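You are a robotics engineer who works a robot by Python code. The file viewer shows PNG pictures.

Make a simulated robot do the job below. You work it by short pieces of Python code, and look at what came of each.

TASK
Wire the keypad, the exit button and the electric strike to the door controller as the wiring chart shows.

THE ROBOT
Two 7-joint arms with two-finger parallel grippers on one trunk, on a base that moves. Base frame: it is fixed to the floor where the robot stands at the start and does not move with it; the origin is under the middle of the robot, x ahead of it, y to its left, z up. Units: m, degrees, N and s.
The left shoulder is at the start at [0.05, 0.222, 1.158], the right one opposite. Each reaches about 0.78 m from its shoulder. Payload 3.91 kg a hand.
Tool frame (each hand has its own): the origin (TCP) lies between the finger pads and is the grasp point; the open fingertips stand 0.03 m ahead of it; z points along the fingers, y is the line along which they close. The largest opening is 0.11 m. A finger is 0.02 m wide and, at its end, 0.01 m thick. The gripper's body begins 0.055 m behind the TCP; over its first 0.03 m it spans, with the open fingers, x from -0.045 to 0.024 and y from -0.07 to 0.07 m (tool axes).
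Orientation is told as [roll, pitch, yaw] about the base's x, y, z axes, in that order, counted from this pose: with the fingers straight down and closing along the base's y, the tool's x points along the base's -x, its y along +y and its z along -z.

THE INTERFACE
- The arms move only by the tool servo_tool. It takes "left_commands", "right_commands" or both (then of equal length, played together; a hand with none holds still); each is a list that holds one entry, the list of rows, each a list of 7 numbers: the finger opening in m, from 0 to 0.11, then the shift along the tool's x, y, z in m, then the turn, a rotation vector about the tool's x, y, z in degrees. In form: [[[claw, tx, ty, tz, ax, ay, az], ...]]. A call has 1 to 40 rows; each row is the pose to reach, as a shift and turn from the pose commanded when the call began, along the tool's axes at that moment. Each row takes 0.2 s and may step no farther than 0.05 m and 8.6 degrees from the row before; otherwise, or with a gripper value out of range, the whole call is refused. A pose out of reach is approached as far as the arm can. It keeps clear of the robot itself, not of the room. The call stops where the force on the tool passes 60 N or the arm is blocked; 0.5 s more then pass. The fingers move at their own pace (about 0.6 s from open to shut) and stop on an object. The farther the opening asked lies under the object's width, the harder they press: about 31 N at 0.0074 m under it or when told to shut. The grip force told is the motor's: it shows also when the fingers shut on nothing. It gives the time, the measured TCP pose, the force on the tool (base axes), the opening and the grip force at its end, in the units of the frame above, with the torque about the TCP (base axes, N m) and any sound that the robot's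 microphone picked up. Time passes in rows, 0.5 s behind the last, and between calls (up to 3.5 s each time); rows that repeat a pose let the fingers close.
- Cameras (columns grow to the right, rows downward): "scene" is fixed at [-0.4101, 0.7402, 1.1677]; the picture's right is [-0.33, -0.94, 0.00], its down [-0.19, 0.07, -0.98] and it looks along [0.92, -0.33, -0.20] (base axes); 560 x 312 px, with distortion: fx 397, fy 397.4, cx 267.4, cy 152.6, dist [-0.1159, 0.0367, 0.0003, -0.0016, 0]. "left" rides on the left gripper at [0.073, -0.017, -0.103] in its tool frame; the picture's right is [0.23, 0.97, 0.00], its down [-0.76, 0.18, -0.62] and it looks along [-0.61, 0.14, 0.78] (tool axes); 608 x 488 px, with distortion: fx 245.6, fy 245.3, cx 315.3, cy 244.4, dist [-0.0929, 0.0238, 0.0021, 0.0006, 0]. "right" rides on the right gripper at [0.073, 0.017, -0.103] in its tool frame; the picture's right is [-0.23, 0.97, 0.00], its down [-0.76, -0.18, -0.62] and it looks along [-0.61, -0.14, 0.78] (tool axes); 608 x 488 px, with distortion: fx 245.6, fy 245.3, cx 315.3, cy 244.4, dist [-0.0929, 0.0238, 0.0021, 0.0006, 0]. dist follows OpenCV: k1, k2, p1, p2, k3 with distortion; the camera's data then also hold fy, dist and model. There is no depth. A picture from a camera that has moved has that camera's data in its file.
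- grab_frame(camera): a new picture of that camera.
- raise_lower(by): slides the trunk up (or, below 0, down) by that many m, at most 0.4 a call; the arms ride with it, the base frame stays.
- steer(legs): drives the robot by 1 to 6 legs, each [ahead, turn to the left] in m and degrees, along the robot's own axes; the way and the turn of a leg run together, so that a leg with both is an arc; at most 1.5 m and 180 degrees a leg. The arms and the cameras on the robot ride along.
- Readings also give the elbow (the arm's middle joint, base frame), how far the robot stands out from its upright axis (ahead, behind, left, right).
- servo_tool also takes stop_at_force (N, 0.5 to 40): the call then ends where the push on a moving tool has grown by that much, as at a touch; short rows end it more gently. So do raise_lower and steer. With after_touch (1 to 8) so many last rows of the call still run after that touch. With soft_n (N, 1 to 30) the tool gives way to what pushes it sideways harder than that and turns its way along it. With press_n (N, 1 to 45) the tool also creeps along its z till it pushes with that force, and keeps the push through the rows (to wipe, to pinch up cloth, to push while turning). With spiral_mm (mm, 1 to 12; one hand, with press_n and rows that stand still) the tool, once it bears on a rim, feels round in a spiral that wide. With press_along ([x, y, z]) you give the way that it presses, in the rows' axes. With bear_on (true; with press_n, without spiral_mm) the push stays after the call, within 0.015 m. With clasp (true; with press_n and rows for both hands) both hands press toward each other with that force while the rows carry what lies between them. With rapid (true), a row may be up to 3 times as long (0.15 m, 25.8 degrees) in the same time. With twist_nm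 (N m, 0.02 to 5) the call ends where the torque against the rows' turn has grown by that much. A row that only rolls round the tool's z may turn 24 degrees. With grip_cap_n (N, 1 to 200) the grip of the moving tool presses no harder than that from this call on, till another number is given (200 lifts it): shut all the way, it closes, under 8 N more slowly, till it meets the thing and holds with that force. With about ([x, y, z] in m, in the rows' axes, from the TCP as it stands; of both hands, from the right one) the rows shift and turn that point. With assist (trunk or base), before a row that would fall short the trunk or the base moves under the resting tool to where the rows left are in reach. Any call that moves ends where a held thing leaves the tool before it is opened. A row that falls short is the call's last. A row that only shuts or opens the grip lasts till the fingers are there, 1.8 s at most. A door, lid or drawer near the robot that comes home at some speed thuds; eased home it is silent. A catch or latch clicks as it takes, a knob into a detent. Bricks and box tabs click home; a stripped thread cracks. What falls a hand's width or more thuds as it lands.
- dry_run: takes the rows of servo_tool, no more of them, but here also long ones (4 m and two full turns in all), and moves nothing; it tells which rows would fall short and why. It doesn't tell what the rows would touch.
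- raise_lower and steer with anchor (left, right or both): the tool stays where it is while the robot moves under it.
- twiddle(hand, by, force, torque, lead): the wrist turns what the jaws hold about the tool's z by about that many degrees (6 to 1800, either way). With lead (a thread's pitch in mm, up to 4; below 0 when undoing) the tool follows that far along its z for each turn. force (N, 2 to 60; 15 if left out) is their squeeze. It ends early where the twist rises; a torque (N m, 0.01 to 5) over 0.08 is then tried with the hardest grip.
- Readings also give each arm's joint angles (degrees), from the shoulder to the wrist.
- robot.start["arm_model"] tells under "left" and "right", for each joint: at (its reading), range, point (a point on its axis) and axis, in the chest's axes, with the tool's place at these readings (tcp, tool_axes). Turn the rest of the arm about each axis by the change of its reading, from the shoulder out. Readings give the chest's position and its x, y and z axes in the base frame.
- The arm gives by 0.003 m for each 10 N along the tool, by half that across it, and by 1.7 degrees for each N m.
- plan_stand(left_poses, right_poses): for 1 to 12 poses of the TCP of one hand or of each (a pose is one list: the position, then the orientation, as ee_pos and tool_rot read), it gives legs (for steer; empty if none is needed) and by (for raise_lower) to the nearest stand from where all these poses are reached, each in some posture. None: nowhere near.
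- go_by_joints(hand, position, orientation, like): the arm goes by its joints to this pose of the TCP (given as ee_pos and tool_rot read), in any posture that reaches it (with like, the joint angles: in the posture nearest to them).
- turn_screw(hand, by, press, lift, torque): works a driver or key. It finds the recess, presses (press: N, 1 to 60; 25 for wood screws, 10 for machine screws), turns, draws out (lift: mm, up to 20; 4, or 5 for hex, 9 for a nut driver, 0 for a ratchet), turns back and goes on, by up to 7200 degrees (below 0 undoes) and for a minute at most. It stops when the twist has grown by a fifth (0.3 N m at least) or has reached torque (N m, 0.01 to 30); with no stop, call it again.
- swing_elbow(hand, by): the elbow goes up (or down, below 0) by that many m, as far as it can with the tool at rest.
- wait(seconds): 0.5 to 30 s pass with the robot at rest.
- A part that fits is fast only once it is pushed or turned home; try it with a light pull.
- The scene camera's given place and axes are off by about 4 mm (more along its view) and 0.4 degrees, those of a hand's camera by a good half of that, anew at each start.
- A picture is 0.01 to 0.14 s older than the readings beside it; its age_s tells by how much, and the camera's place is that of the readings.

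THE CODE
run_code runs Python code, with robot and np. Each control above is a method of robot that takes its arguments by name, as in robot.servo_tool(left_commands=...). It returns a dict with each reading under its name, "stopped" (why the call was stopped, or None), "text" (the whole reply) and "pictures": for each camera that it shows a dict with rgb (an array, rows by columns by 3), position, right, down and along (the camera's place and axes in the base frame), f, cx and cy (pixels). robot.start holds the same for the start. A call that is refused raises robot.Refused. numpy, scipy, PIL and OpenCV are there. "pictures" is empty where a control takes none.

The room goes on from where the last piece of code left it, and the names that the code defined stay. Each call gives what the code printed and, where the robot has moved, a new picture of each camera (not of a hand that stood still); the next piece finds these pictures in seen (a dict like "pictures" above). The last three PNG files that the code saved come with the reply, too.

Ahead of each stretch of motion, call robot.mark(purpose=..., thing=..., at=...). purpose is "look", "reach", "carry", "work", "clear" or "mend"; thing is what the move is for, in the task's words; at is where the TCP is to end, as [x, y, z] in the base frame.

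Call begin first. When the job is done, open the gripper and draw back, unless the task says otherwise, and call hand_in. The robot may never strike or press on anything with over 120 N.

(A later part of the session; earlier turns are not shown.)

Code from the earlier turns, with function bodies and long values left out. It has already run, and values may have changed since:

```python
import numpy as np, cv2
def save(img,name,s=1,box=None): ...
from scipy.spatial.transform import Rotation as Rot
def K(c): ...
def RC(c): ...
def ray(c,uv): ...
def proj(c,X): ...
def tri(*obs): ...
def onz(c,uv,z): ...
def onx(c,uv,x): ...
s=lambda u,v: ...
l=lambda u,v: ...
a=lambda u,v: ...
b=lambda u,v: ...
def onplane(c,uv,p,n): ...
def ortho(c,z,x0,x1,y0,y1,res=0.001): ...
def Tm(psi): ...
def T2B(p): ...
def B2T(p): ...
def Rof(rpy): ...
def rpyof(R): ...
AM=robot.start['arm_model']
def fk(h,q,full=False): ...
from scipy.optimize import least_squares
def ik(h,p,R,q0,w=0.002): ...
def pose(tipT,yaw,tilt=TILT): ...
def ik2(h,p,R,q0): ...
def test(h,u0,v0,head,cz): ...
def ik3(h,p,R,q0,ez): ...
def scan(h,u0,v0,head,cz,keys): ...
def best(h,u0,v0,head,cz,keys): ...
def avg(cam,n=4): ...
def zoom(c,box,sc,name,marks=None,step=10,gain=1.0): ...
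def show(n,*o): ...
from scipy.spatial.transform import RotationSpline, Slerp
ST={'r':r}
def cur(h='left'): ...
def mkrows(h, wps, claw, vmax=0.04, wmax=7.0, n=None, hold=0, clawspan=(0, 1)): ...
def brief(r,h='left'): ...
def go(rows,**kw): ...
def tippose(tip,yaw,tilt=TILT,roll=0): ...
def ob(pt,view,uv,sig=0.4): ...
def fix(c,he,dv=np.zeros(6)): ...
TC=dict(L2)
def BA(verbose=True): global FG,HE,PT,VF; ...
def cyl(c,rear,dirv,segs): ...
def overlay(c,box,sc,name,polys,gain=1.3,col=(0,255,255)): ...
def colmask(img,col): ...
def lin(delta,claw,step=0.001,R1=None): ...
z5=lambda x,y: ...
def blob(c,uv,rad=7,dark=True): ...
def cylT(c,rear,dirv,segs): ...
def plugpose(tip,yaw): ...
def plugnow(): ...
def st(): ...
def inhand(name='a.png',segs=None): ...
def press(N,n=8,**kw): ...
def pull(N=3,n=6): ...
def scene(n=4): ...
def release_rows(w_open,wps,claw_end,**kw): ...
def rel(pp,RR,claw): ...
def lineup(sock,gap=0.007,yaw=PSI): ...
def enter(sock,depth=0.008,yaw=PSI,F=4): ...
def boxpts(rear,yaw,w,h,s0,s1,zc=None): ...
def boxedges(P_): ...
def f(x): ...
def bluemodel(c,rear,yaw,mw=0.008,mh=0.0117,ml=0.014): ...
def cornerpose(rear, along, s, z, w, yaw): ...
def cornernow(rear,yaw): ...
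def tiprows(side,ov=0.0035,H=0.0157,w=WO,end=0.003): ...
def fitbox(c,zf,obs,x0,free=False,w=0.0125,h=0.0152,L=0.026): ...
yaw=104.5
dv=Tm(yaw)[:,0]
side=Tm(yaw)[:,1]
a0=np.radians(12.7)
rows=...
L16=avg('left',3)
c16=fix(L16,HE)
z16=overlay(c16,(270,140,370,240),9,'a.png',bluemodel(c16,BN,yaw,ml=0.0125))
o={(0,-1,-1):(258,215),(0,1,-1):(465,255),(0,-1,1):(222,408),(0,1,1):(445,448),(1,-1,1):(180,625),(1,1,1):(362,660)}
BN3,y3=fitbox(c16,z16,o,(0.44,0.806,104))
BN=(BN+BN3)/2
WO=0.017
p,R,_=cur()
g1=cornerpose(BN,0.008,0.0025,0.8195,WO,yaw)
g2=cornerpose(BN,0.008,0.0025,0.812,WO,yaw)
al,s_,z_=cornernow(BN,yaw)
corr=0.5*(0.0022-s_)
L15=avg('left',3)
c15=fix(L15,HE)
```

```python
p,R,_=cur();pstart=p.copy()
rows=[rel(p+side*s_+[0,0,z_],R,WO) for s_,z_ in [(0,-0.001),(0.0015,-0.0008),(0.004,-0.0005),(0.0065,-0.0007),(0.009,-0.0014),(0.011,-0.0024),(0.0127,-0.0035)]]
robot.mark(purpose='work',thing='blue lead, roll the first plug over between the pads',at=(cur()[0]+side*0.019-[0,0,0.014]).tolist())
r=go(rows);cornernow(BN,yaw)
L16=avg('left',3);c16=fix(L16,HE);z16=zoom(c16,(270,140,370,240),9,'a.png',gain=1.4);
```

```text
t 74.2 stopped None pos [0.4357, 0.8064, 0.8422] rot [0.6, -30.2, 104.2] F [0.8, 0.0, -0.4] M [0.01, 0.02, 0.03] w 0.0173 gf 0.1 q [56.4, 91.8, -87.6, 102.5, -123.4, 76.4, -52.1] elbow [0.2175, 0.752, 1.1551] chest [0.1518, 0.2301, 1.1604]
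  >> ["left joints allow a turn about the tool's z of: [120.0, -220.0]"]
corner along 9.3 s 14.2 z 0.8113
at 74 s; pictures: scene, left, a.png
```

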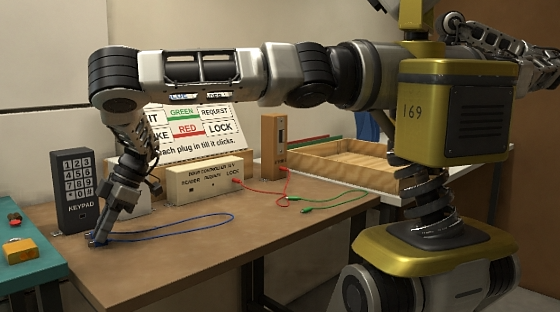

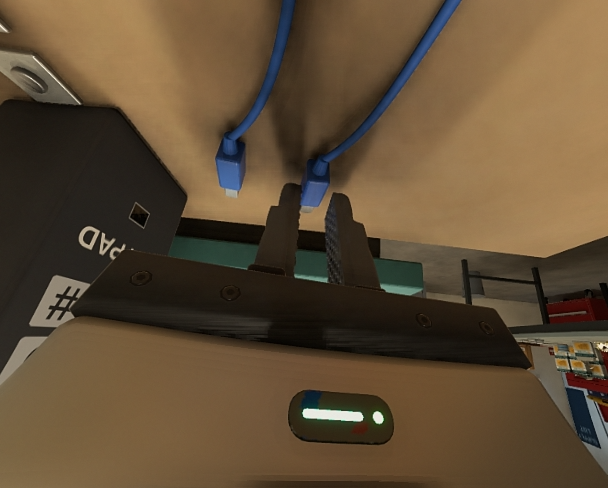

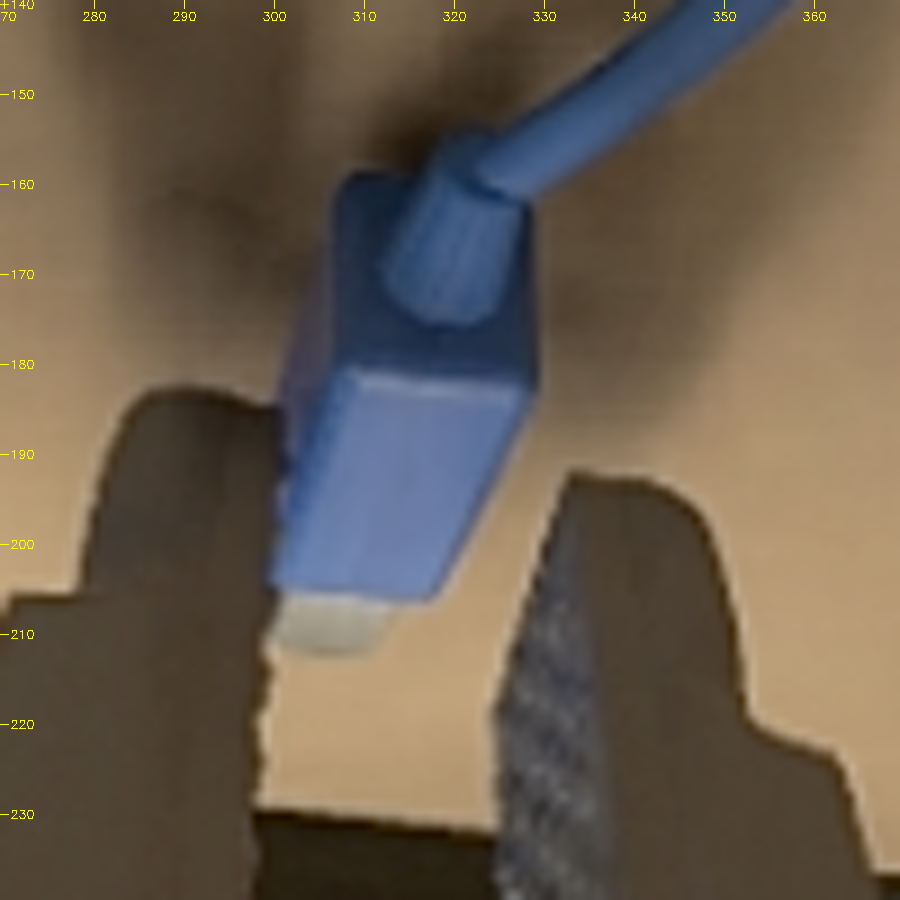

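```python
CH=np.array(ST['r']['chest position']);RB=np.array(ST['r']['chest axes']).T
def fkfast(h):
    m=AM[h];P0=np.array(m['point']);A0=np.array(m['axis']);A0/=np.linalg.norm(A0,axis=1)[:,None];at=np.array(m['at'])
    Ks=[np.array([[0,-a_[2],a_[1]],[a_[2],0,-a_[0]],[-a_[1],a_[0],0]]) for a_ in A0];K2=[k@k for k in Ks];tcp=np.array(m['tcp']);TA=np.array(m['tool_axes']).T;I=np.eye(3)
    def f(q):
        R=I;t=np.zeros(3);pts=np.zeros((7,3));axs=np.zeros((7,3));th=np.radians(q-at)
        for i in range(7):
            pts[i]=R@P0[i]+t;axs[i]=R@A0[i];Ri=I+np.sin(th[i])*Ks[i]+(1-np.cos(th[i]))*K2[i];R=R@Ri;t=pts[i]-R@P0[i]
        return R@tcp+t,R@TA,pts,axs
    return f
FK={h:fkfast(h) for h in AM}
def ikz(h,p,R,q0,ez):
    p=RB.T@(p-CH);R=RB.T@R;rg=np.array(AM[h]['range']);q=np.array(q0,float)
    for it in range(30):
        P_,Rt,pts,axs=FK[h](q)
        e=np.r_[p-P_,cv2.Rodrigues(R@Rt.T)[0].ravel()*0.2,0.3*(ez-pts[3][2])]
        if np.linalg.norm(e)<1e-4: break
        Je=np.zeros(7);Je[:3]=np.cross(axs[:3],pts[3]-pts[:3])[:,2]*0.3
        J=np.vstack([np.cross(axs,P_-pts).T,axs.T*0.2,Je])
        dq=J.T@np.linalg.solve(J@J.T+1e-5*np.eye(7),e);dq*=min(1,0.4/max(1e-9,np.abs(dq).max()));q=q+np.degrees(dq)
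    return q,(np.minimum(q-rg[:,0],rg[:,1]-q).min() if np.linalg.norm(e)<1e-3 else -99)
def plugframe(yaw,pitch): return Rot.from_euler('ZY',[yaw,-pitch],degrees=True).as_matrix()
def meet(X,yaw,pitch):
    Fp=plugframe(yaw,pitch)
    RL=Fp@Rof([0,-30,0]);pL=X-Fp[:,0]*0.026-RL@np.array([0.0117,0,0.0221])   # X: front face of the body
    zR=-Fp[:,0];xR=Fp[:,2];RR=np.array([xR,np.cross(zR,xR),zR]).T;pR=X-zR*0.032
    return (pL,RL),(pR,RR)
res=[]
for x in (0.44,0.50,0.56):
  for y in (0.30,0.37,0.44):
    for z in (0.93,1.0):
      for yaw_ in (-60,-45,-30):
        for pit in (0,20,40):
            Lp,Rp=meet(np.array([x,y,z]),yaw_,pit)
            mr=max([ikz('right',*Rp,[80,40,-80,90,0,70,-90],ez)+(ez,) for ez in (-0.12,-0.05)],key=lambda t:t[1])
            if mr[1]<8: continue
            ml=max([ikz('left',*Lp,[70,50,-80,120,-130,80,-130],ez)+(ez,) for ez in (-0.12,-0.05)],key=lambda t:t[1])
            res.append((min(ml[1],mr[1]),x,y,z,yaw_,pit,np.round(ml[0]),ml[2],np.round(mr[0]),mr[2]))
res.sort(key=lambda t:-t[0])
for t in res[:15]: print(t)
```

```text
(np.float64(12.901896734593095), 0.56, 0.3, 1.0, -45, 0, array([  57.,   39.,  -46.,  131., -114.,   96., -150.]), -0.12, array([  82.,    5., -115.,   44.,   10.,   97., -114.]), -0.05)
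(np.float64(9.181538299467263), 0.56, 0.37, 1.0, -45, 0, array([  67.,   62.,  -57.,  133., -101.,   78., -157.]), -0.05, array([  83.,  -13., -138.,   26.,   35.,  102., -116.]), -0.05)
(np.float64(8.097096158950166), 0.56, 0.3, 0.93, -45, 0, array([  75.,   50.,  -83.,  131., -118.,   68., -142.]), -0.05, array([  66.,   -3.,  -91.,   22.,  -17.,  107., -113.]), -0.12)
(np.float64(6.899833723433744), 0.56, 0.37, 0.93, -45, 20, array([  51.,   77.,  -72.,  137., -132.,   36., -152.]), -0.05, array([  82.,   -9., -122.,   33.,    1.,   88., -113.]), -0.05)
(np.float64(6.450736847604446), 0.56, 0.3, 0.93, -60, 0, array([  74.,   53.,  -81.,  126., -107.,   63., -166.]), -0.05, array([  66.,   16.,  -94.,   57.,   -9.,   78., -112.]), -0.12)
(np.float64(6.286244641175472), 0.56, 0.3, 0.93, -45, 20, array([  42.,   58.,  -62.,  138., -142.,   53., -145.]), -0.12, array([  82.,    6., -111.,   48.,  -11.,   86., -112.]), -0.05)
(np.float64(6.082619948126592), 0.56, 0.3, 1.0, -60, 0, array([  73.,   50.,  -65.,  126.,  -99.,   77., -166.]), -0.05, array([ 64.,  21., -78.,  68., -21.,  75., -97.]), -0.12)
(np.float64(5.993827281969288), 0.56, 0.37, 0.93, -45, 40, array([  -9.,   68.,  -22.,  133., -141.,   14., -166.]), -0.12, array([ 80.,  -2., -92.,  51., -46.,  79., -90.]), -0.05)
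(np.float64(5.458845715037995), 0.56, 0.3, 0.93, -60, 20, array([  70.,   65.,  -89.,  130., -118.,   33., -167.]), -0.05, array([ 64.,  20., -77.,  70., -43.,  72., -89.]), -0.12)
(np.float64(5.011864716106942), 0.5, 0.3, 0.93, -60, 0, array([  50.,   52.,  -57.,  139., -116.,   79., -162.]), -0.12, array([  65.,   25.,  -97.,   77.,   -9.,   65., -113.]), -0.12)
(np.float64(4.651443278766209), 0.5, 0.3, 1.0, -60, 0, array([  72.,   54.,  -63.,  139., -100.,   78., -156.]), -0.05, array([ 63.,  29., -82.,  87., -20.,  63., -97.]), -0.12)
(np.float64(3.319584947342122), 0.56, 0.37, 1.0, -45, 40, array([   5.,   82.,  -27.,  141., -148.,   16., -142.]), -0.05, array([ 79.,  -2., -73.,  55., -60.,  89., -79.]), -0.05)
(np.float64(3.2574320989737373), 0.56, 0.37, 1.0, -45, 20, array([  20.,   64.,  -19.,  141., -114.,   62., -166.]), -0.12, array([ 80.,  -2., -89.,  44., -27.,  88., -96.]), -0.05)
(np.float64(2.6070461084214287), 0.56, 0.3, 1.0, -45, 20, array([  45.,   55.,  -48.,  141., -128.,   67., -149.]), -0.12, array([ 80.,  11., -89.,  56., -27.,  88., -96.]), -0.05)
(np.float64(1.9314472075465403), 0.56, 0.3, 1.0, -60, 20, array([  67.,   65.,  -70.,  134., -105.,   46., -170.]), -0.05, array([ 80.,  23., -90.,  76., -27.,  67., -88.]), -0.05)
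at 74 s; pictures: none, as the robot has not moved
```

```python
def marg(h,q):
    rg=np.array(AM[h]['range']);m=np.minimum(q-rg[:,0],rg[:,1]-q);m[3]=min(q[3]-15,(144-q[3])*2.2);return m.min()
res=[]
for x in (0.52,0.55,0.58):
  for y in (0.28,0.32,0.36):
    for z in (0.94,0.98,1.02):
      for yaw_ in (-52,-45,-38):
        for pit in (0,10):
            Lp,Rp=meet(np.array([x,y,z]),yaw_,pit)
            rr=[ikz('right',*Rp,[80,20,-90,60,0,80,-100],ez) for ez in (-0.11,-0.06)];mr=[marg('right',q) if m>-90 else -99 for q,m in rr]
            if min(mr)<8: continue
            ll=[ikz('left',*Lp,[60,45,-60,130,-115,85,-150],ez) for ez in (-0.12,-0.06)];ml=[marg('left',q) if m>-90 else -99 for q,m in ll]
            res.append((round(min(min(ml),min(mr))),x,y,z,yaw_,pit,np.round(ll[0][0]),np.round(rr[0][0])))
res.sort(key=lambda t:-t[0])
for t in res[:14]: print(t)
q=res[0][-1].copy();Ra=FK['right'](q)[1];q[6]+=20;Rb_=FK['right'](q)[1];print(Rot.from_matrix(Ra.T@Rb_).as_rotvec(degrees=True))
```

```text
(19, 0.55, 0.32, 0.98, -45, 0, array([  53.,   46.,  -47.,  134., -114.,   91., -152.]), array([  68.,    4.,  -83.,   42.,  -20.,   96., -103.]))
(18, 0.55, 0.28, 0.98, -45, 0, array([  58.,   38.,  -54.,  132., -118.,   93., -146.]), array([  68.,   11.,  -84.,   48.,  -20.,   97., -103.]))
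(17, 0.55, 0.28, 0.94, -52, 0, array([  56.,   43.,  -60.,  130., -119.,   82., -155.]), array([  68.,   15.,  -96.,   52.,   -9.,   88., -112.]))
(17, 0.55, 0.28, 0.94, -52, 10, array([  51.,   51.,  -61.,  135., -126.,   68., -155.]), array([  67.,   18.,  -86.,   60.,  -26.,   83., -102.]))
(17, 0.55, 0.28, 0.98, -52, 0, array([  57.,   40.,  -52.,  131., -114.,   91., -155.]), array([  67.,   18.,  -85.,   59.,  -17.,   86., -103.]))
(17, 0.55, 0.28, 0.98, -52, 10, array([  52.,   48.,  -53.,  136., -120.,   76., -155.]), array([ 67.,  19., -77.,  65., -32.,  84., -94.]))
(17, 0.55, 0.28, 1.02, -52, 10, array([  54.,   43.,  -45.,  136., -114.,   85., -155.]), array([ 66.,  20., -68.,  69., -36.,  85., -86.]))
(16, 0.52, 0.28, 0.94, -52, 0, array([  55.,   45.,  -61.,  137., -120.,   83., -150.]), array([  68.,   20.,  -97.,   64.,  -10.,   81., -112.]))
(16, 0.52, 0.28, 0.98, -52, 0, array([  57.,   41.,  -52.,  137., -114.,   92., -150.]), array([  67.,   23.,  -87.,   71.,  -16.,   80., -103.]))
(15, 0.55, 0.28, 0.94, -45, 10, array([  53.,   49.,  -64.,  137., -133.,   72., -143.]), array([  68.,   11.,  -84.,   49.,  -29.,   94., -104.]))
(15, 0.55, 0.28, 1.02, -52, 0, array([  59.,   34.,  -44.,  130., -110.,  100., -155.]), array([ 67.,  19., -76.,  65., -22.,  85., -95.]))
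(15, 0.55, 0.36, 1.02, -45, 0, array([  50.,   48.,  -32.,  134., -106.,   99., -157.]), array([ 67.,  -2., -69.,  42., -31.,  95., -94.]))
(14, 0.52, 0.28, 1.02, -52, 0, array([  58.,   35.,  -44.,  136., -109.,  101., -149.]), array([ 66.,  24., -79.,  75., -20.,  79., -95.]))
(14, 0.52, 0.32, 1.02, -52, 0, array([  54.,   43.,  -37.,  138., -105.,   99., -155.]), array([ 67.,  18., -80.,  72., -20.,  76., -95.]))
[ 0. -0. 20.]
at 74 s; pictures: none, as the robot has not moved
```

```python
piv=onz(c16,z16(536,196),0.8004);print(Tm(yaw).T@(piv-BN))
BN=piv-side*0.00625;BN[2]=0.808
tip=BN+dv*(0.0045+0.00866);tip[2]=0.8065;g2=tippose(tip,yaw)
p,R,_=cur();mid=g2[0].copy();mid[2]=p[2]-0.002
robot.mark(purpose='reach',thing='blue lead, first plug',at=g2[0].tolist())
rows=[rel(mid,g2[1],0.021)]+[rel(mid+(g2[0]-mid)*k,g2[1],0.021) for k in (0.35,0.7,0.9,1.0)]
r=go(rows);cornernow(BN,yaw)
L17=avg('left',2);c17=fix(L17,HE);z17=overlay(c17,(270,150,370,250),9,'a.png',bluemodel(c17,BN,yaw,ml=0.0125));
```

```text
[-0.0012  0.0079 -0.0075]
t 75.5 stopped None pos [0.4407, 0.8006, 0.8342] rot [0.0, -29.9, 104.5] F [0.4, -0.6, -0.6] M [0.02, -0.04, -0.05] w 0.021 gf 0.0 q [55.7, 90.4, -87.9, 101.8, -124.0, 75.5, -50.6] elbow [0.2234, 0.7496, 1.1527] chest [0.1516, 0.2299, 1.1605]
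  >> ["left joints allow a turn about the tool's z of: [120.0, -220.0]"]
corner along 3.5 s 10.7 z 0.8032
at 76 s; pictures: scene, left, a.png
```

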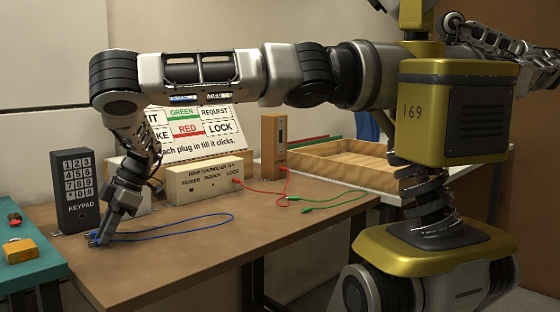

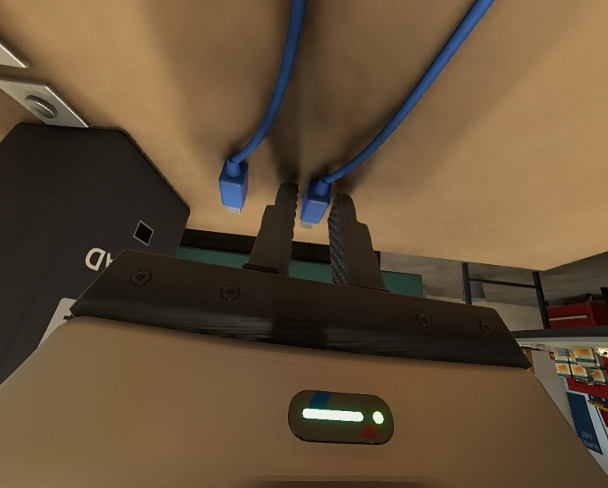

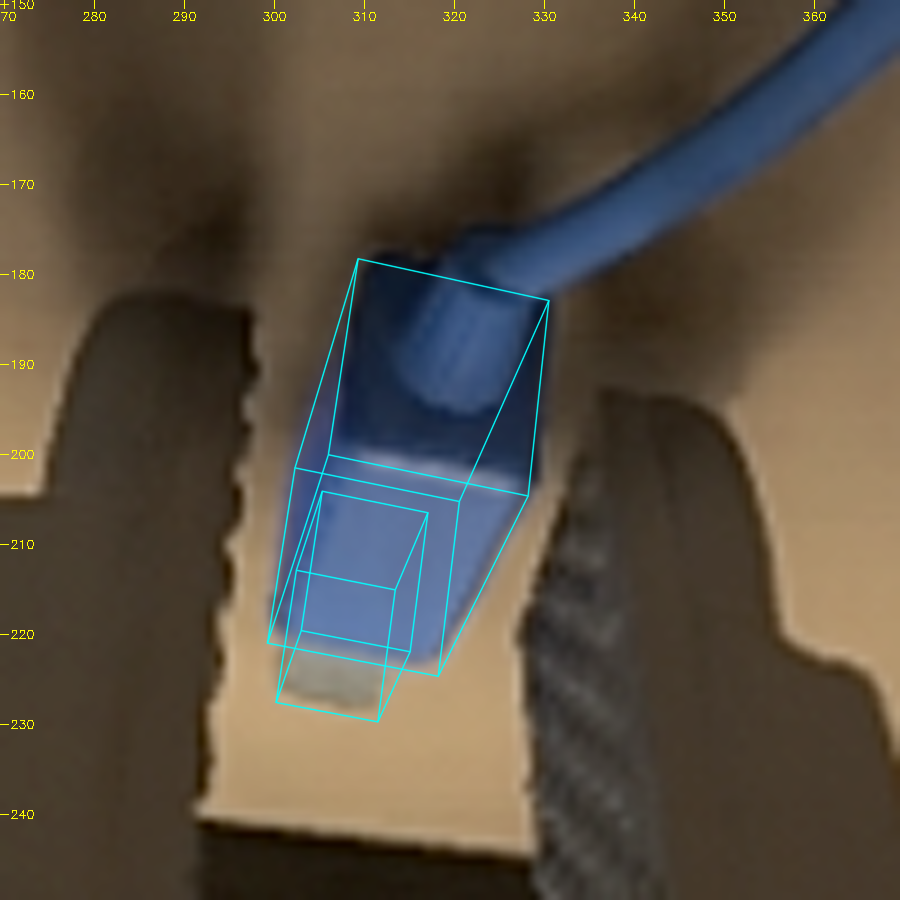

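```python
r=go([[0.0,0,0,0,0,0,0]]*2)
p,R,_=cur();rt=R.T@(BN-p);rt[1]=0;print(rt)
PG={'rear':rt,'dir':np.array([-np.cos(np.radians(30)),0,0.5]),'len':0.0385}
def boxT(w,h,s0,s1,pg=None):
    pg=pg or PG;d=pg['dir'];y=np.array([0,1.,0]);y=y-d*(y@d);y/=np.linalg.norm(y);z=np.cross(d,y)
    return {(i,j,k):pg['rear']+d*(s0,s1)[i]+y*j*w/2+z*k*h/2 for i in (0,1) for j in (-1,1) for k in (-1,1)}
def inhandB(flat,name='a.png',c=None,box=(280,160,350,250),sc=11):
    c=c or avg('left',3);tc=fix(TC,HE);tc['rgb']=c['rgb']
    w,h,mw,mh=(0.0155,0.0125,0.012,0.0083) if flat else (0.0125,0.0155,0.0083,0.012)
    return c,tc,overlay(tc,box,sc,name,[proj(tc,e) for e in boxedges(boxT(w,h,0,0.026))+boxedges(boxT(mw,mh,0.026,0.0385))],gain=1.5)
inhandB(False)
XM=np.array([0.55,0.32,0.97]);YM=-45;dM=Tm(YM)[:,0]
Lm=plugpose(XM+dM*0.0125,YM);Rm=meet(XM,YM,0)[1]
Rpre=(Rm[0]+dM*0.035,Rm[1])
wl=[tippose(T2B((0.725,0.55,0.86)),98),tippose(T2B((0.69,0.40,0.93)),45),tippose(T2B((0.655,0.19,0.965)),-15),Lm]
rowsL=mkrows('left',wl,0.0,vmax=0.04,wmax=7.8)
Rv=Slerp([0,1],Rot.from_matrix([cur('right')[1],Rm[1]]))(0.55).as_matrix()
rowsR=mkrows('right',[(np.array([0.55,0.10,1.03]),Rv),Rpre],(0.11,0.03),n=len(rowsL))
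print(len(rowsL),len(rowsR),robot.dry_run(left_commands=[rowsL],right_commands=[rowsR])['text'])
```

```text
t 76.3 stopped None pos [0.4406, 0.8003, 0.8343] rot [-0.3, -30.2, 104.8] F [0.6, 1.6, 1.5] M [0.01, 0.0, 0.02] w 0.012 gf 31.2 q [55.6, 90.3, -88.0, 102.1, -124.6, 75.7, -49.9] elbow [0.2234, 0.7496, 1.1527] chest [0.1516, 0.2298, 1.1605]
  >> ["left joints allow a turn about the tool's z of: [120.0, -220.0]"]
[0.0106 0.     0.0243]
25 25 left hand would fall short: row 11, 12, 13, 14, 15, 16, 17, 18, 19, 20, 21, 22, 23, 24, 25 (row 11: joint 4 at its end (1 is at the shoulder); short by 0.008 m and 3.0 degrees; another posture of the arm reaches the last pose; with assist the robot looks for a place from which the rows are in reach)
at 76 s; pictures: scene, left, a.png
```

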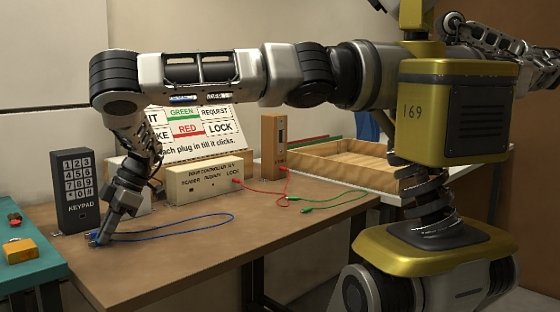

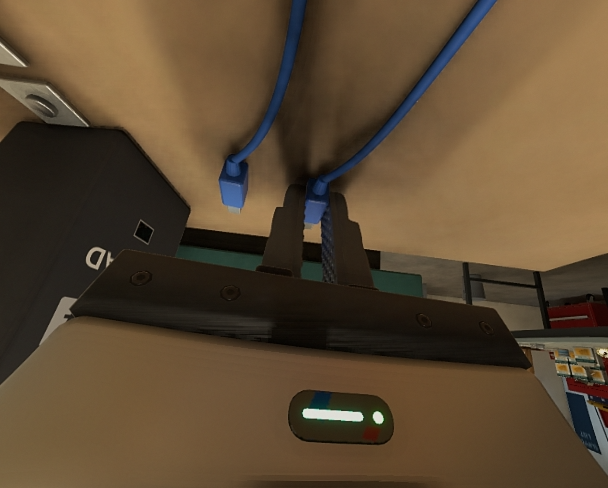

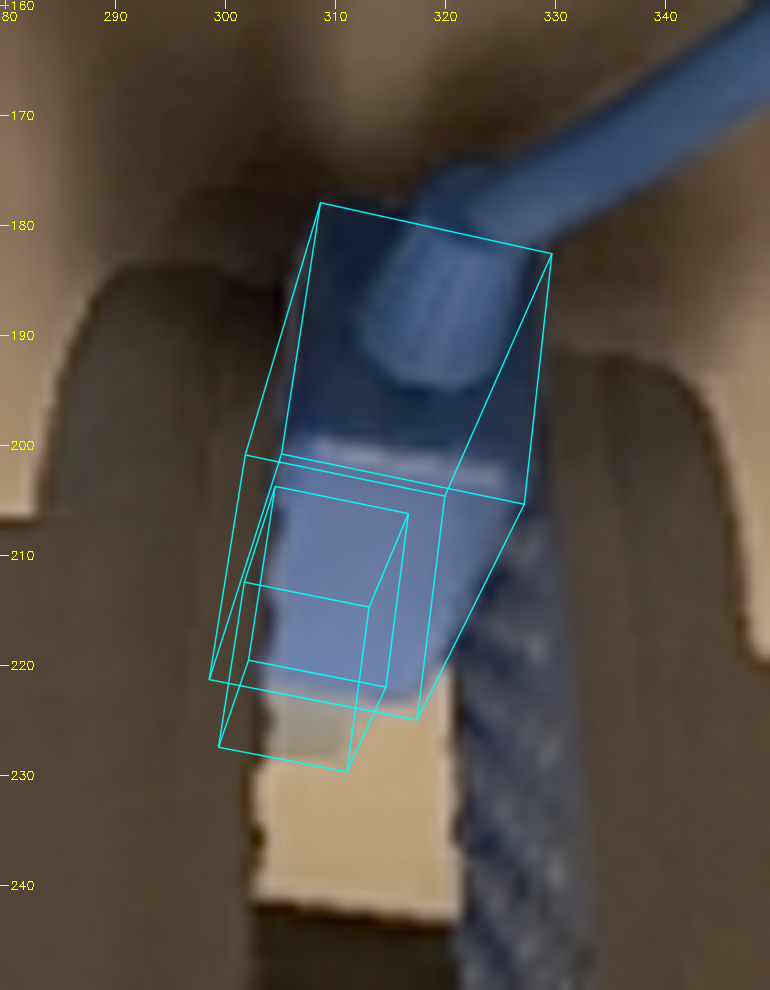

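```python
wl=[tippose(T2B((0.735,0.545,0.86)),97),tippose(T2B((0.755,0.38,0.895)),48),tippose(T2B((0.735,0.20,0.93)),-3),Lm]
rowsL=mkrows('left',wl,0.0,vmax=0.04,wmax=7.8)
rowsR=mkrows('right',[(np.array([0.55,0.10,1.03]),Rv),Rpre],(0.11,0.03),n=len(rowsL))
d=robot.dry_run(left_commands=[rowsL],right_commands=[rowsR])['text'];print(len(rowsL),len(rowsR),d)
if 'every row' in d:
    robot.mark(purpose='carry',thing='blue lead, first plug to the right hand for a quarter turn',at=Lm[0].tolist())
    r=go(rowsL,right_commands=[rowsR]);brief(r,'right')
    L18,tc,_=inhandB(False,box=(260,160,370,280),sc=8);R18=avg('right',3)
    pl,Rl,_=cur();cR=R18
    def toW(P_): return {k:pl+Rl@v for k,v in P_.items()}
    overlay(cR,(240,130,400,290),6,'b.png',[proj(cR,e) for e in boxedges(toW(boxT(0.0125,0.0155,0,0.026)))+boxedges(toW(boxT(0.0083,0.012,0.026,0.0385)))],gain=1.3)
```

```text
25 25 every row is in reach
t 81.7 stopped None pos [0.5272, 0.3402, 0.9956] rot [-0.2, -30.2, -45.4] F [-0.5, 0.2, 0.5] M [0.0, 0.03, 0.0] w 0.012 gf 31.0 q [75.5, 55.7, -74.6, 135.4, -110.3, 72.9, -144.9] elbow [0.3873, 0.6837, 1.1238] chest [0.1515, 0.2303, 1.1616]
  >> ["left joints allow a turn about the tool's z of: [30.0, -340.0]", "right joints allow a turn about the tool's z of: [290.0, -70.0]"]
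t 81.7 stopped None pos [0.5981, 0.2735, 0.9684] rot [147.8, 89.7, 102.9] F [1.6, -0.3, 0.0] M [0.02, -0.01, 0.02] w 0.0302 gf 0.0 q [66.9, -3.3, -74.1, 21.8, -29.8, 110.0, -106.2] elbow [0.4747, 0.0408, 1.0502] chest [0.1515, 0.2303, 1.1616]
  >> ["left joints allow a turn about the tool's z of: [30.0, -340.0]", "right joints allow a turn about the tool's z of: [290.0, -70.0]"]
at 82 s; pictures: scene, right, left, a.png, b.png
```

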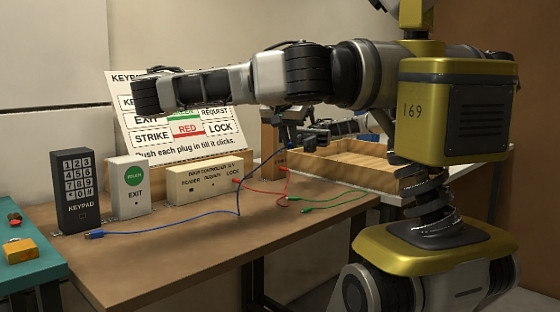

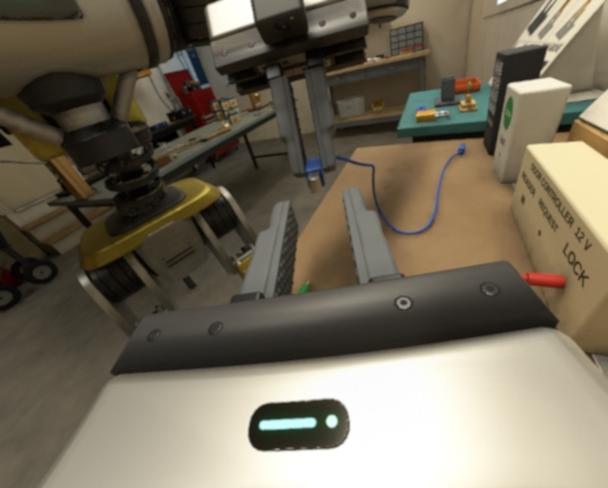

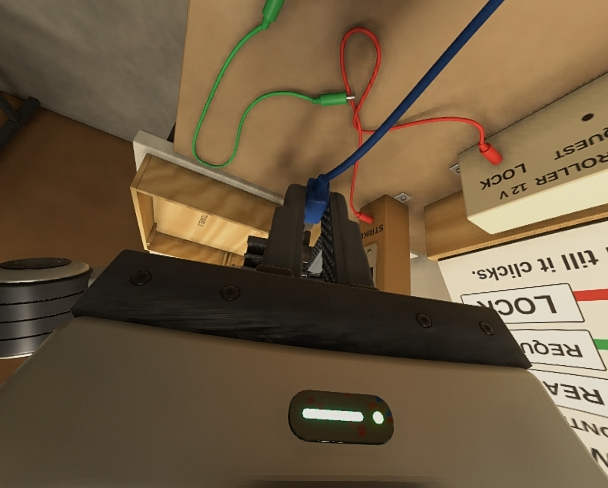

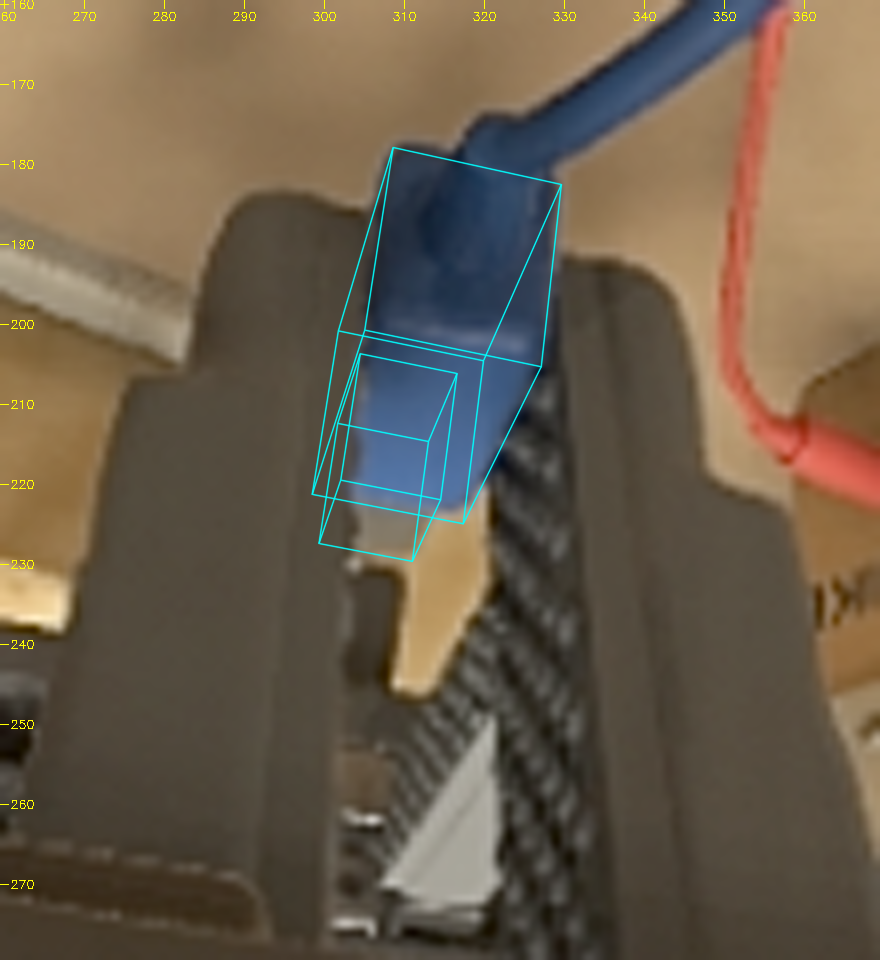

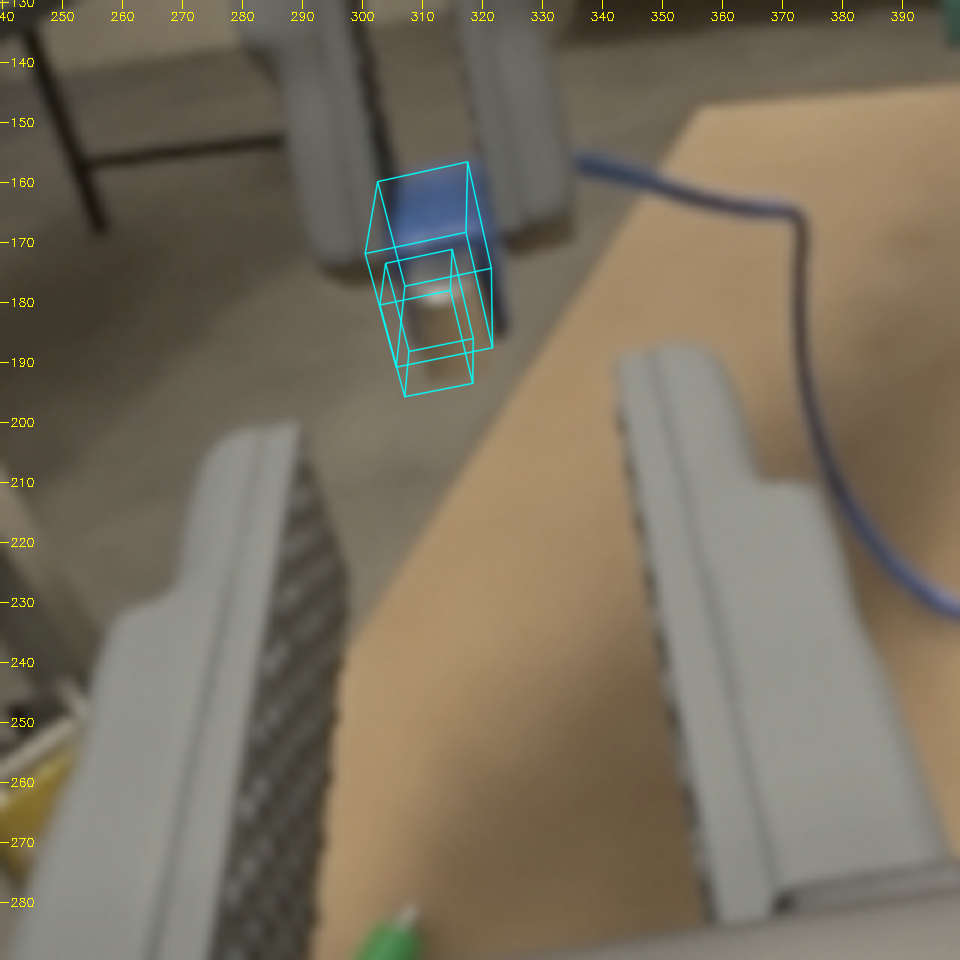

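```python
zr=lambda x,y:(240+(x+.5)/6-.5,130+(y+.5)/6-.5)
CPR=np.array([0.073,0.017,-0.103]);CRR=Rot.from_matrix(np.array([[-0.2285,-0.7617,-0.6063],[0.9735,-0.1788,-0.1423],[0,-0.6228,0.7824]])).as_matrix()
TCR=dict(R18);TCR['position']=CPR;TCR['right'],TCR['down'],TCR['along']=CRR.T
def fixR(c,off):
    c2=dict(c);Rt=Rot.from_matrix(RC(c)).as_matrix()@CRR.T;c2['position']=np.array(c['position'])+Rt@off;return c2
FR=[(-1,1,0.0302,zr(298,424)),(-1,-1,0.0302,zr(350,590)),(1,1,0.0302,zr(618,352)),(1,1,0.1097,(300+449/4,100+303/4)),(1,-1,0.1097,(300+446/4,100+417/4))]
f=lambda o:np.r_[np.concatenate([proj(fixR(TCR,o),[FG[0] if rf>0 else FG[1],sd*(w/2+FG[3]),FG[2]])[0]-uv for sd,rf,w,uv in FR])/0.7,o/0.0025]
s_=least_squares(f,np.zeros(3),x_scale=.001);HR=s_.x;print(HR,s_.fun.round(1))
def rightview(c,flat=False,name='b.png',box=(280,140,360,230),sc=11):
    pl,Rl,_=cur();cR=fixR(c,HR);toW=lambda P_:{k:pl+Rl@v for k,v in P_.items()}
    w,h,mw,mh=(0.0155,0.0125,0.012,0.0083) if flat else (0.0125,0.0155,0.0083,0.012)
    return overlay(cR,box,sc,name,[proj(cR,e) for e in boxedges(toW(boxT(w,h,0,0.026)))+boxedges(toW(boxT(mw,mh,0.026,0.0385)))],gain=1.3)
rightview(R18)
pr,Rr,_=cur('right');pl,Rl,_=cur();face=pl+Rl@(PG['rear']+PG['dir']*0.026);print('face in right tool',Rr.T@(face-pr),Rr.T@Rl@PG['dir'],Rr.T@Rl[:,1])
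```

```text
[ 0.0013 -0.0019  0.0027] [-0.   0.   0.3 -1.5 -0.5  1.2 -0.5 -0.9  0.6  1.   0.5 -0.8  1.1]
face in right tool [ 0.0007 -0.0032  0.0682] [ 0.008  -0.0105 -0.9999] [-0.0058  0.9999 -0.0105]
at 82 s; pictures: b.png
```

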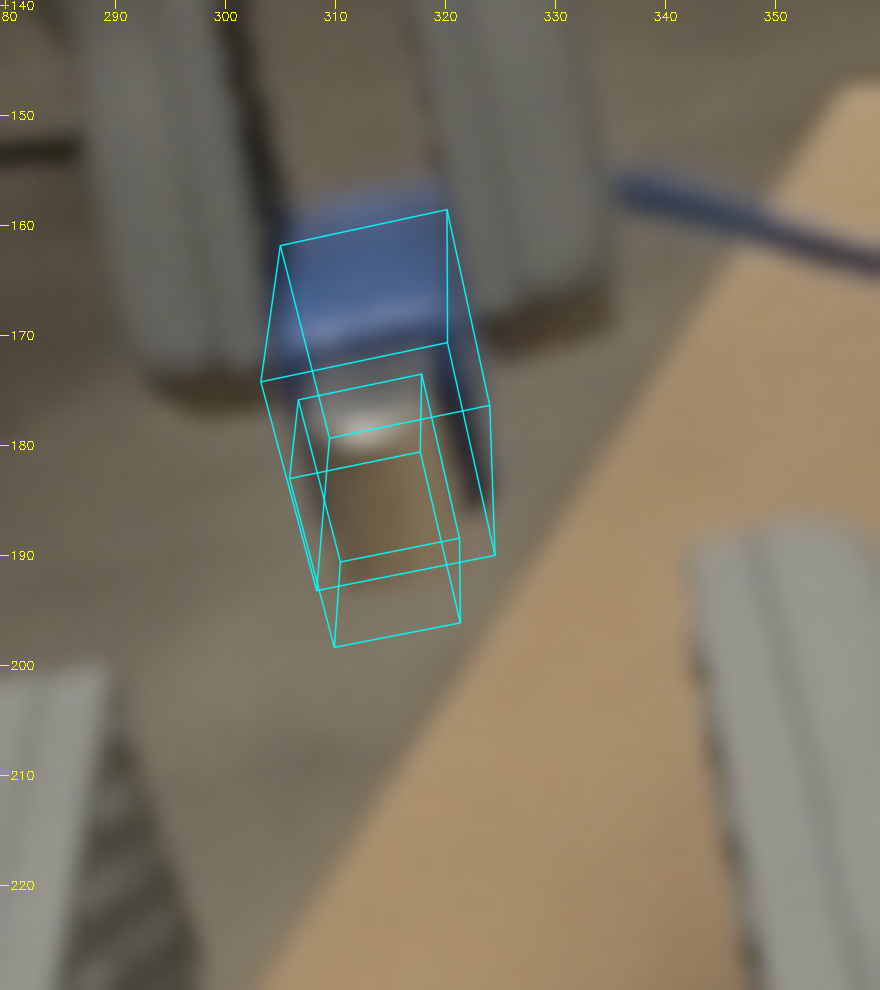

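```python
def goR(rows,**kw):
    r=robot.servo_tool(right_commands=[rows],**kw);ST['r']=r;brief(r,'right');print('   left F',r['left_contact_force'],'w',r['left_gripper_width']);return r
def facein():
    pr,Rr,_=cur('right');pl,Rl,_=cur();f_=Rr.T@(pl+Rl@(PG['rear']+PG['dir']*0.026)-pr);print('face in right tool',f_);return f_
def right_in():
    f_=facein();d=f_-np.array([-0.0005,0,0.0315]);d[:2]*=0.75
    pr,Rr,_=cur('right');robot.mark(purpose='reach',thing='blue lead, nose of the plug (right hand)',at=(pr+Rr@d).tolist())
    rows=[[0.018,float(d[0]*k1),float(d[1]*k1),float(d[2]*k2),0,0,0] for k1,k2 in [(0.4,0.2),(0.8,0.5),(1,0.75),(1,0.92),(1,1)]]
    r=goR(rows);facein()
right_in();R19=avg('right',3);rightview(R19,box=(280,165,360,255));inhandB(False,box=(270,165,360,265),sc=9);
```

```text
face in right tool [ 0.0007 -0.0032  0.0682]
t 83.0 stopped None pos [0.5692, 0.2976, 0.9705] rot [122.2, 89.7, 77.2] F [0.6, -0.3, 0.2] M [-0.01, 0.0, 0.04] w 0.0177 gf 0.0 q [63.3, 2.7, -73.8, 41.1, -29.9, 98.3, -101.2] elbow [0.4671, 0.0086, 1.0356] chest [0.1514, 0.2302, 1.1616]
  >> ["right joints allow a turn about the tool's z of: [300.0, -80.0]"]
   left F [0.1, 0.1, -0.4] w 0.012
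face in right tool [-0.0014  0.0001  0.0309]
at 83 s; pictures: scene, right, b.png, a.png
```

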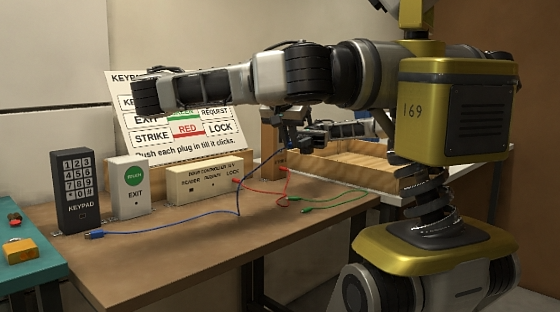

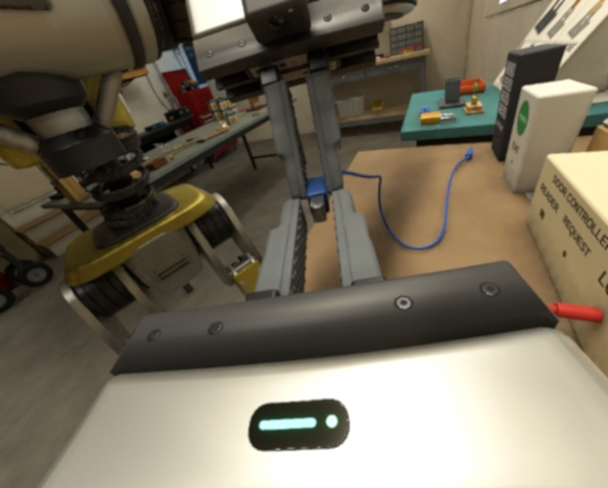

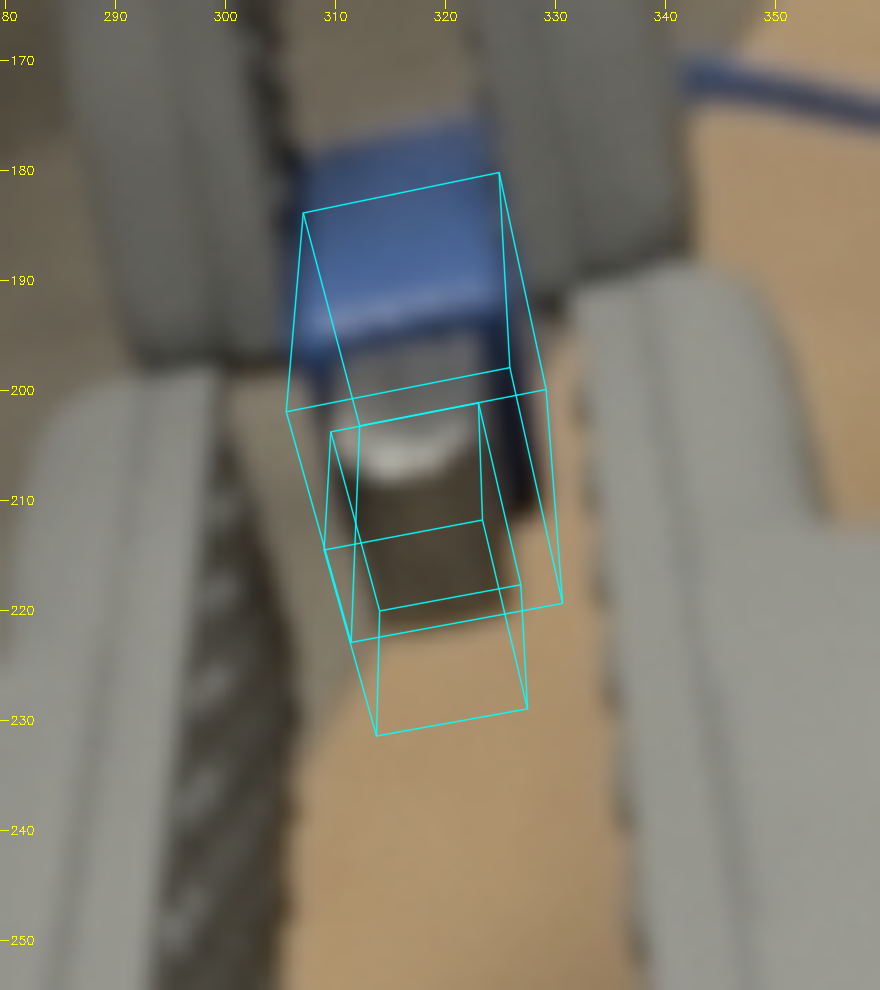

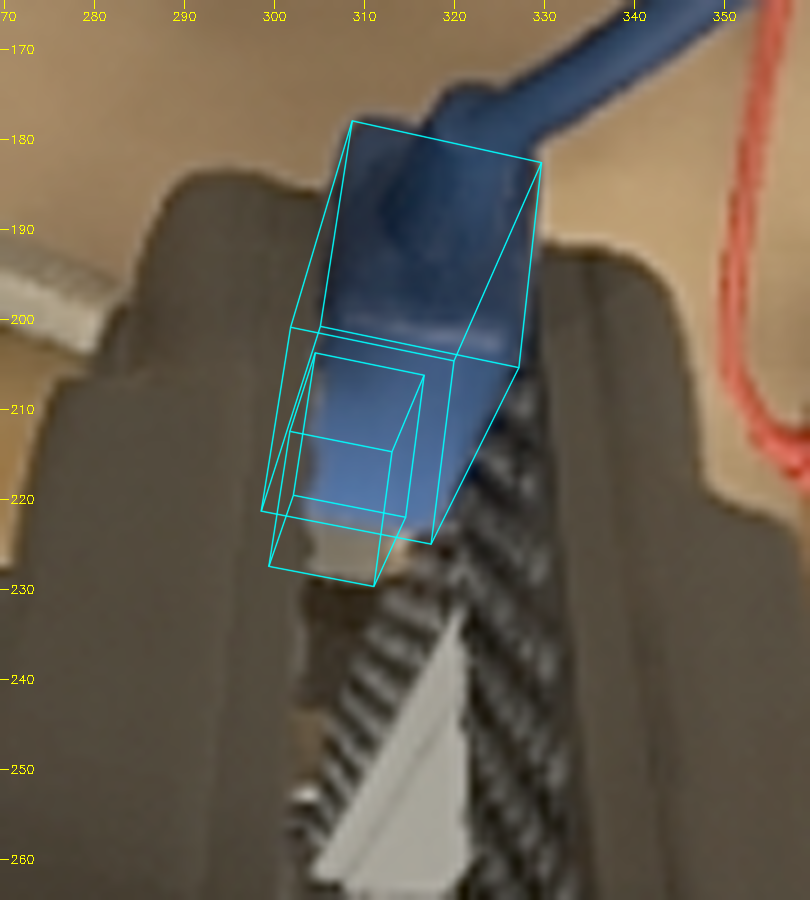

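```python
za=lambda x,y:(280+(x+.5)/11-.5,140+(y+.5)/11-.5);zb=lambda x,y:(280+(x+.5)/11-.5,165+(y+.5)/11-.5)
pr,Rr,wr=cur('right');pl,Rl,wl_=cur()
for n,u1,u2 in [('front top edge',za(368,343),zb(392,338)),('nose bottom tip',za(392,587),zb(443,628)),('nose top tip',za(366,447),zb(402,477))]:
    X,e=tri((fixR(R18,HR),u1),(fixR(R19,HR),u2));print(n,Rr.T@(X-pr),e)
def fingers(p,R,w):
    out=[]
    for sd in (-1,1):
        y0=sd*(w/2+0.0008);y1=sd*(w/2+0.010)
        for y in (y0,y1): out.append(np.array([p+R@[x,y,z] for x,z in [(0.0099,-0.02),(0.0099,0.0294),(-0.0099,0.0294),(-0.0099,-0.02)]]))
    return out
Lx=avg('left',3);cL=fix(Lx,HE)
overlay(cL,(260,170,360,280),9,'a.png',[proj(cL,e) for e in fingers(pr,Rr,wr)],gain=1.5)
cR=fixR(R19,HR);overlay(cR,(270,130,370,240),9,'b.png',[proj(cR,e) for e in fingers(pl,Rl,wl_)+fingers(pr,Rr,wr)],gain=1.3);
```

```text
front top edge [ 0.0017 -0.0007  0.0464] [0.0005, 0.0005]
nose bottom tip [-0.0115 -0.0013  0.0342] [0.0002, 0.0002]
nose top tip [-0.0007 -0.001   0.0337] [0.0002, 0.0002]
at 83 s; pictures: a.png, b.png
```

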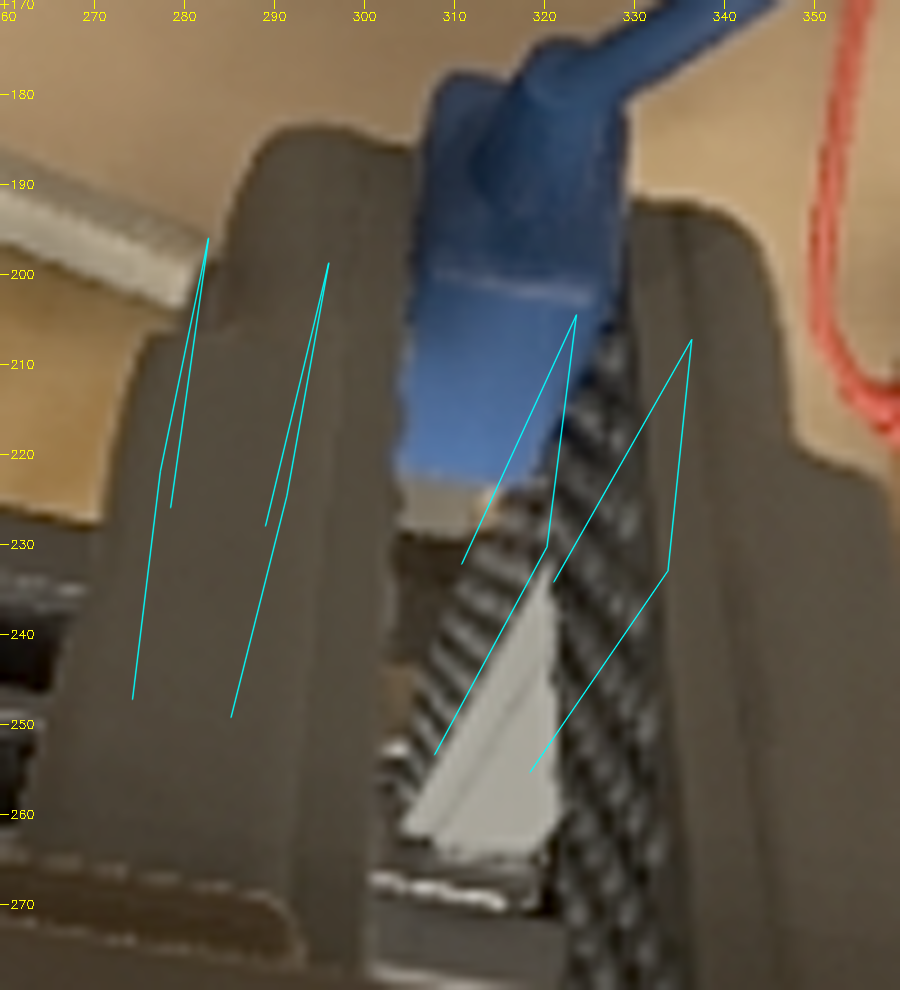

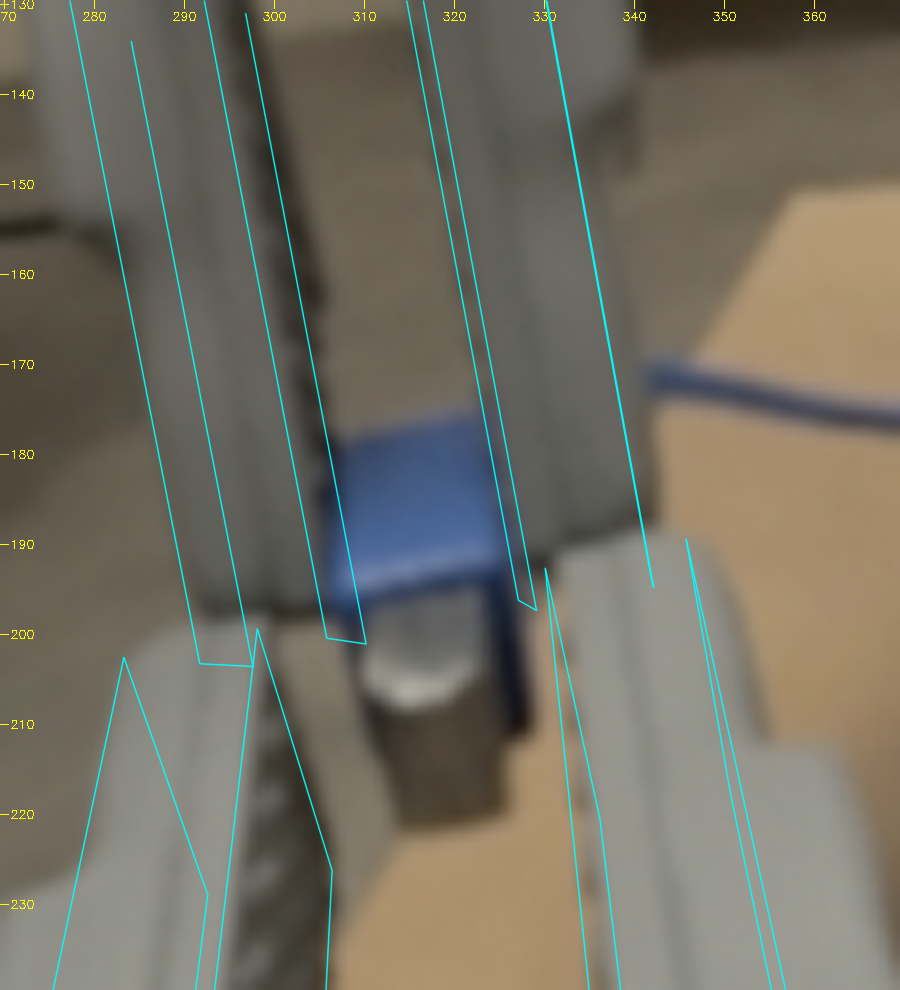

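```python
r=goR([[0.0177,0,0,0.0012,0,0,0],[0.0,0,0,0.0012,0,0,0],[0.0,0,0,0.0012,0,0,0],[0.0,0,0,0.0012,0,0,0]]);facein()
R20=avg('right',2);zoom(R20,(270,150,370,250),9,'b.png',gain=1.3);inhandB(False,box=(270,165,360,265),sc=9);
```

```text
t 84.1 stopped None pos [0.57, 0.2978, 0.9708] rot [161.2, 89.8, 116.2] F [0.7, 0.8, 0.9] M [-0.03, 0.05, -0.04] w 0.0069 gf 31.0 q [63.2, 2.9, -73.8, 41.6, -29.9, 98.0, -100.9] elbow [0.4688, 0.01, 1.0309] chest [0.1514, 0.2301, 1.1616]
  >> ["right joints allow a turn about the tool's z of: [300.0, -80.0]"]
   left F [-0.7, -0.3, -0.3] w 0.012
face in right tool [-0.0017 -0.0006  0.0312]
at 84 s; pictures: scene, right, b.png, a.png
```

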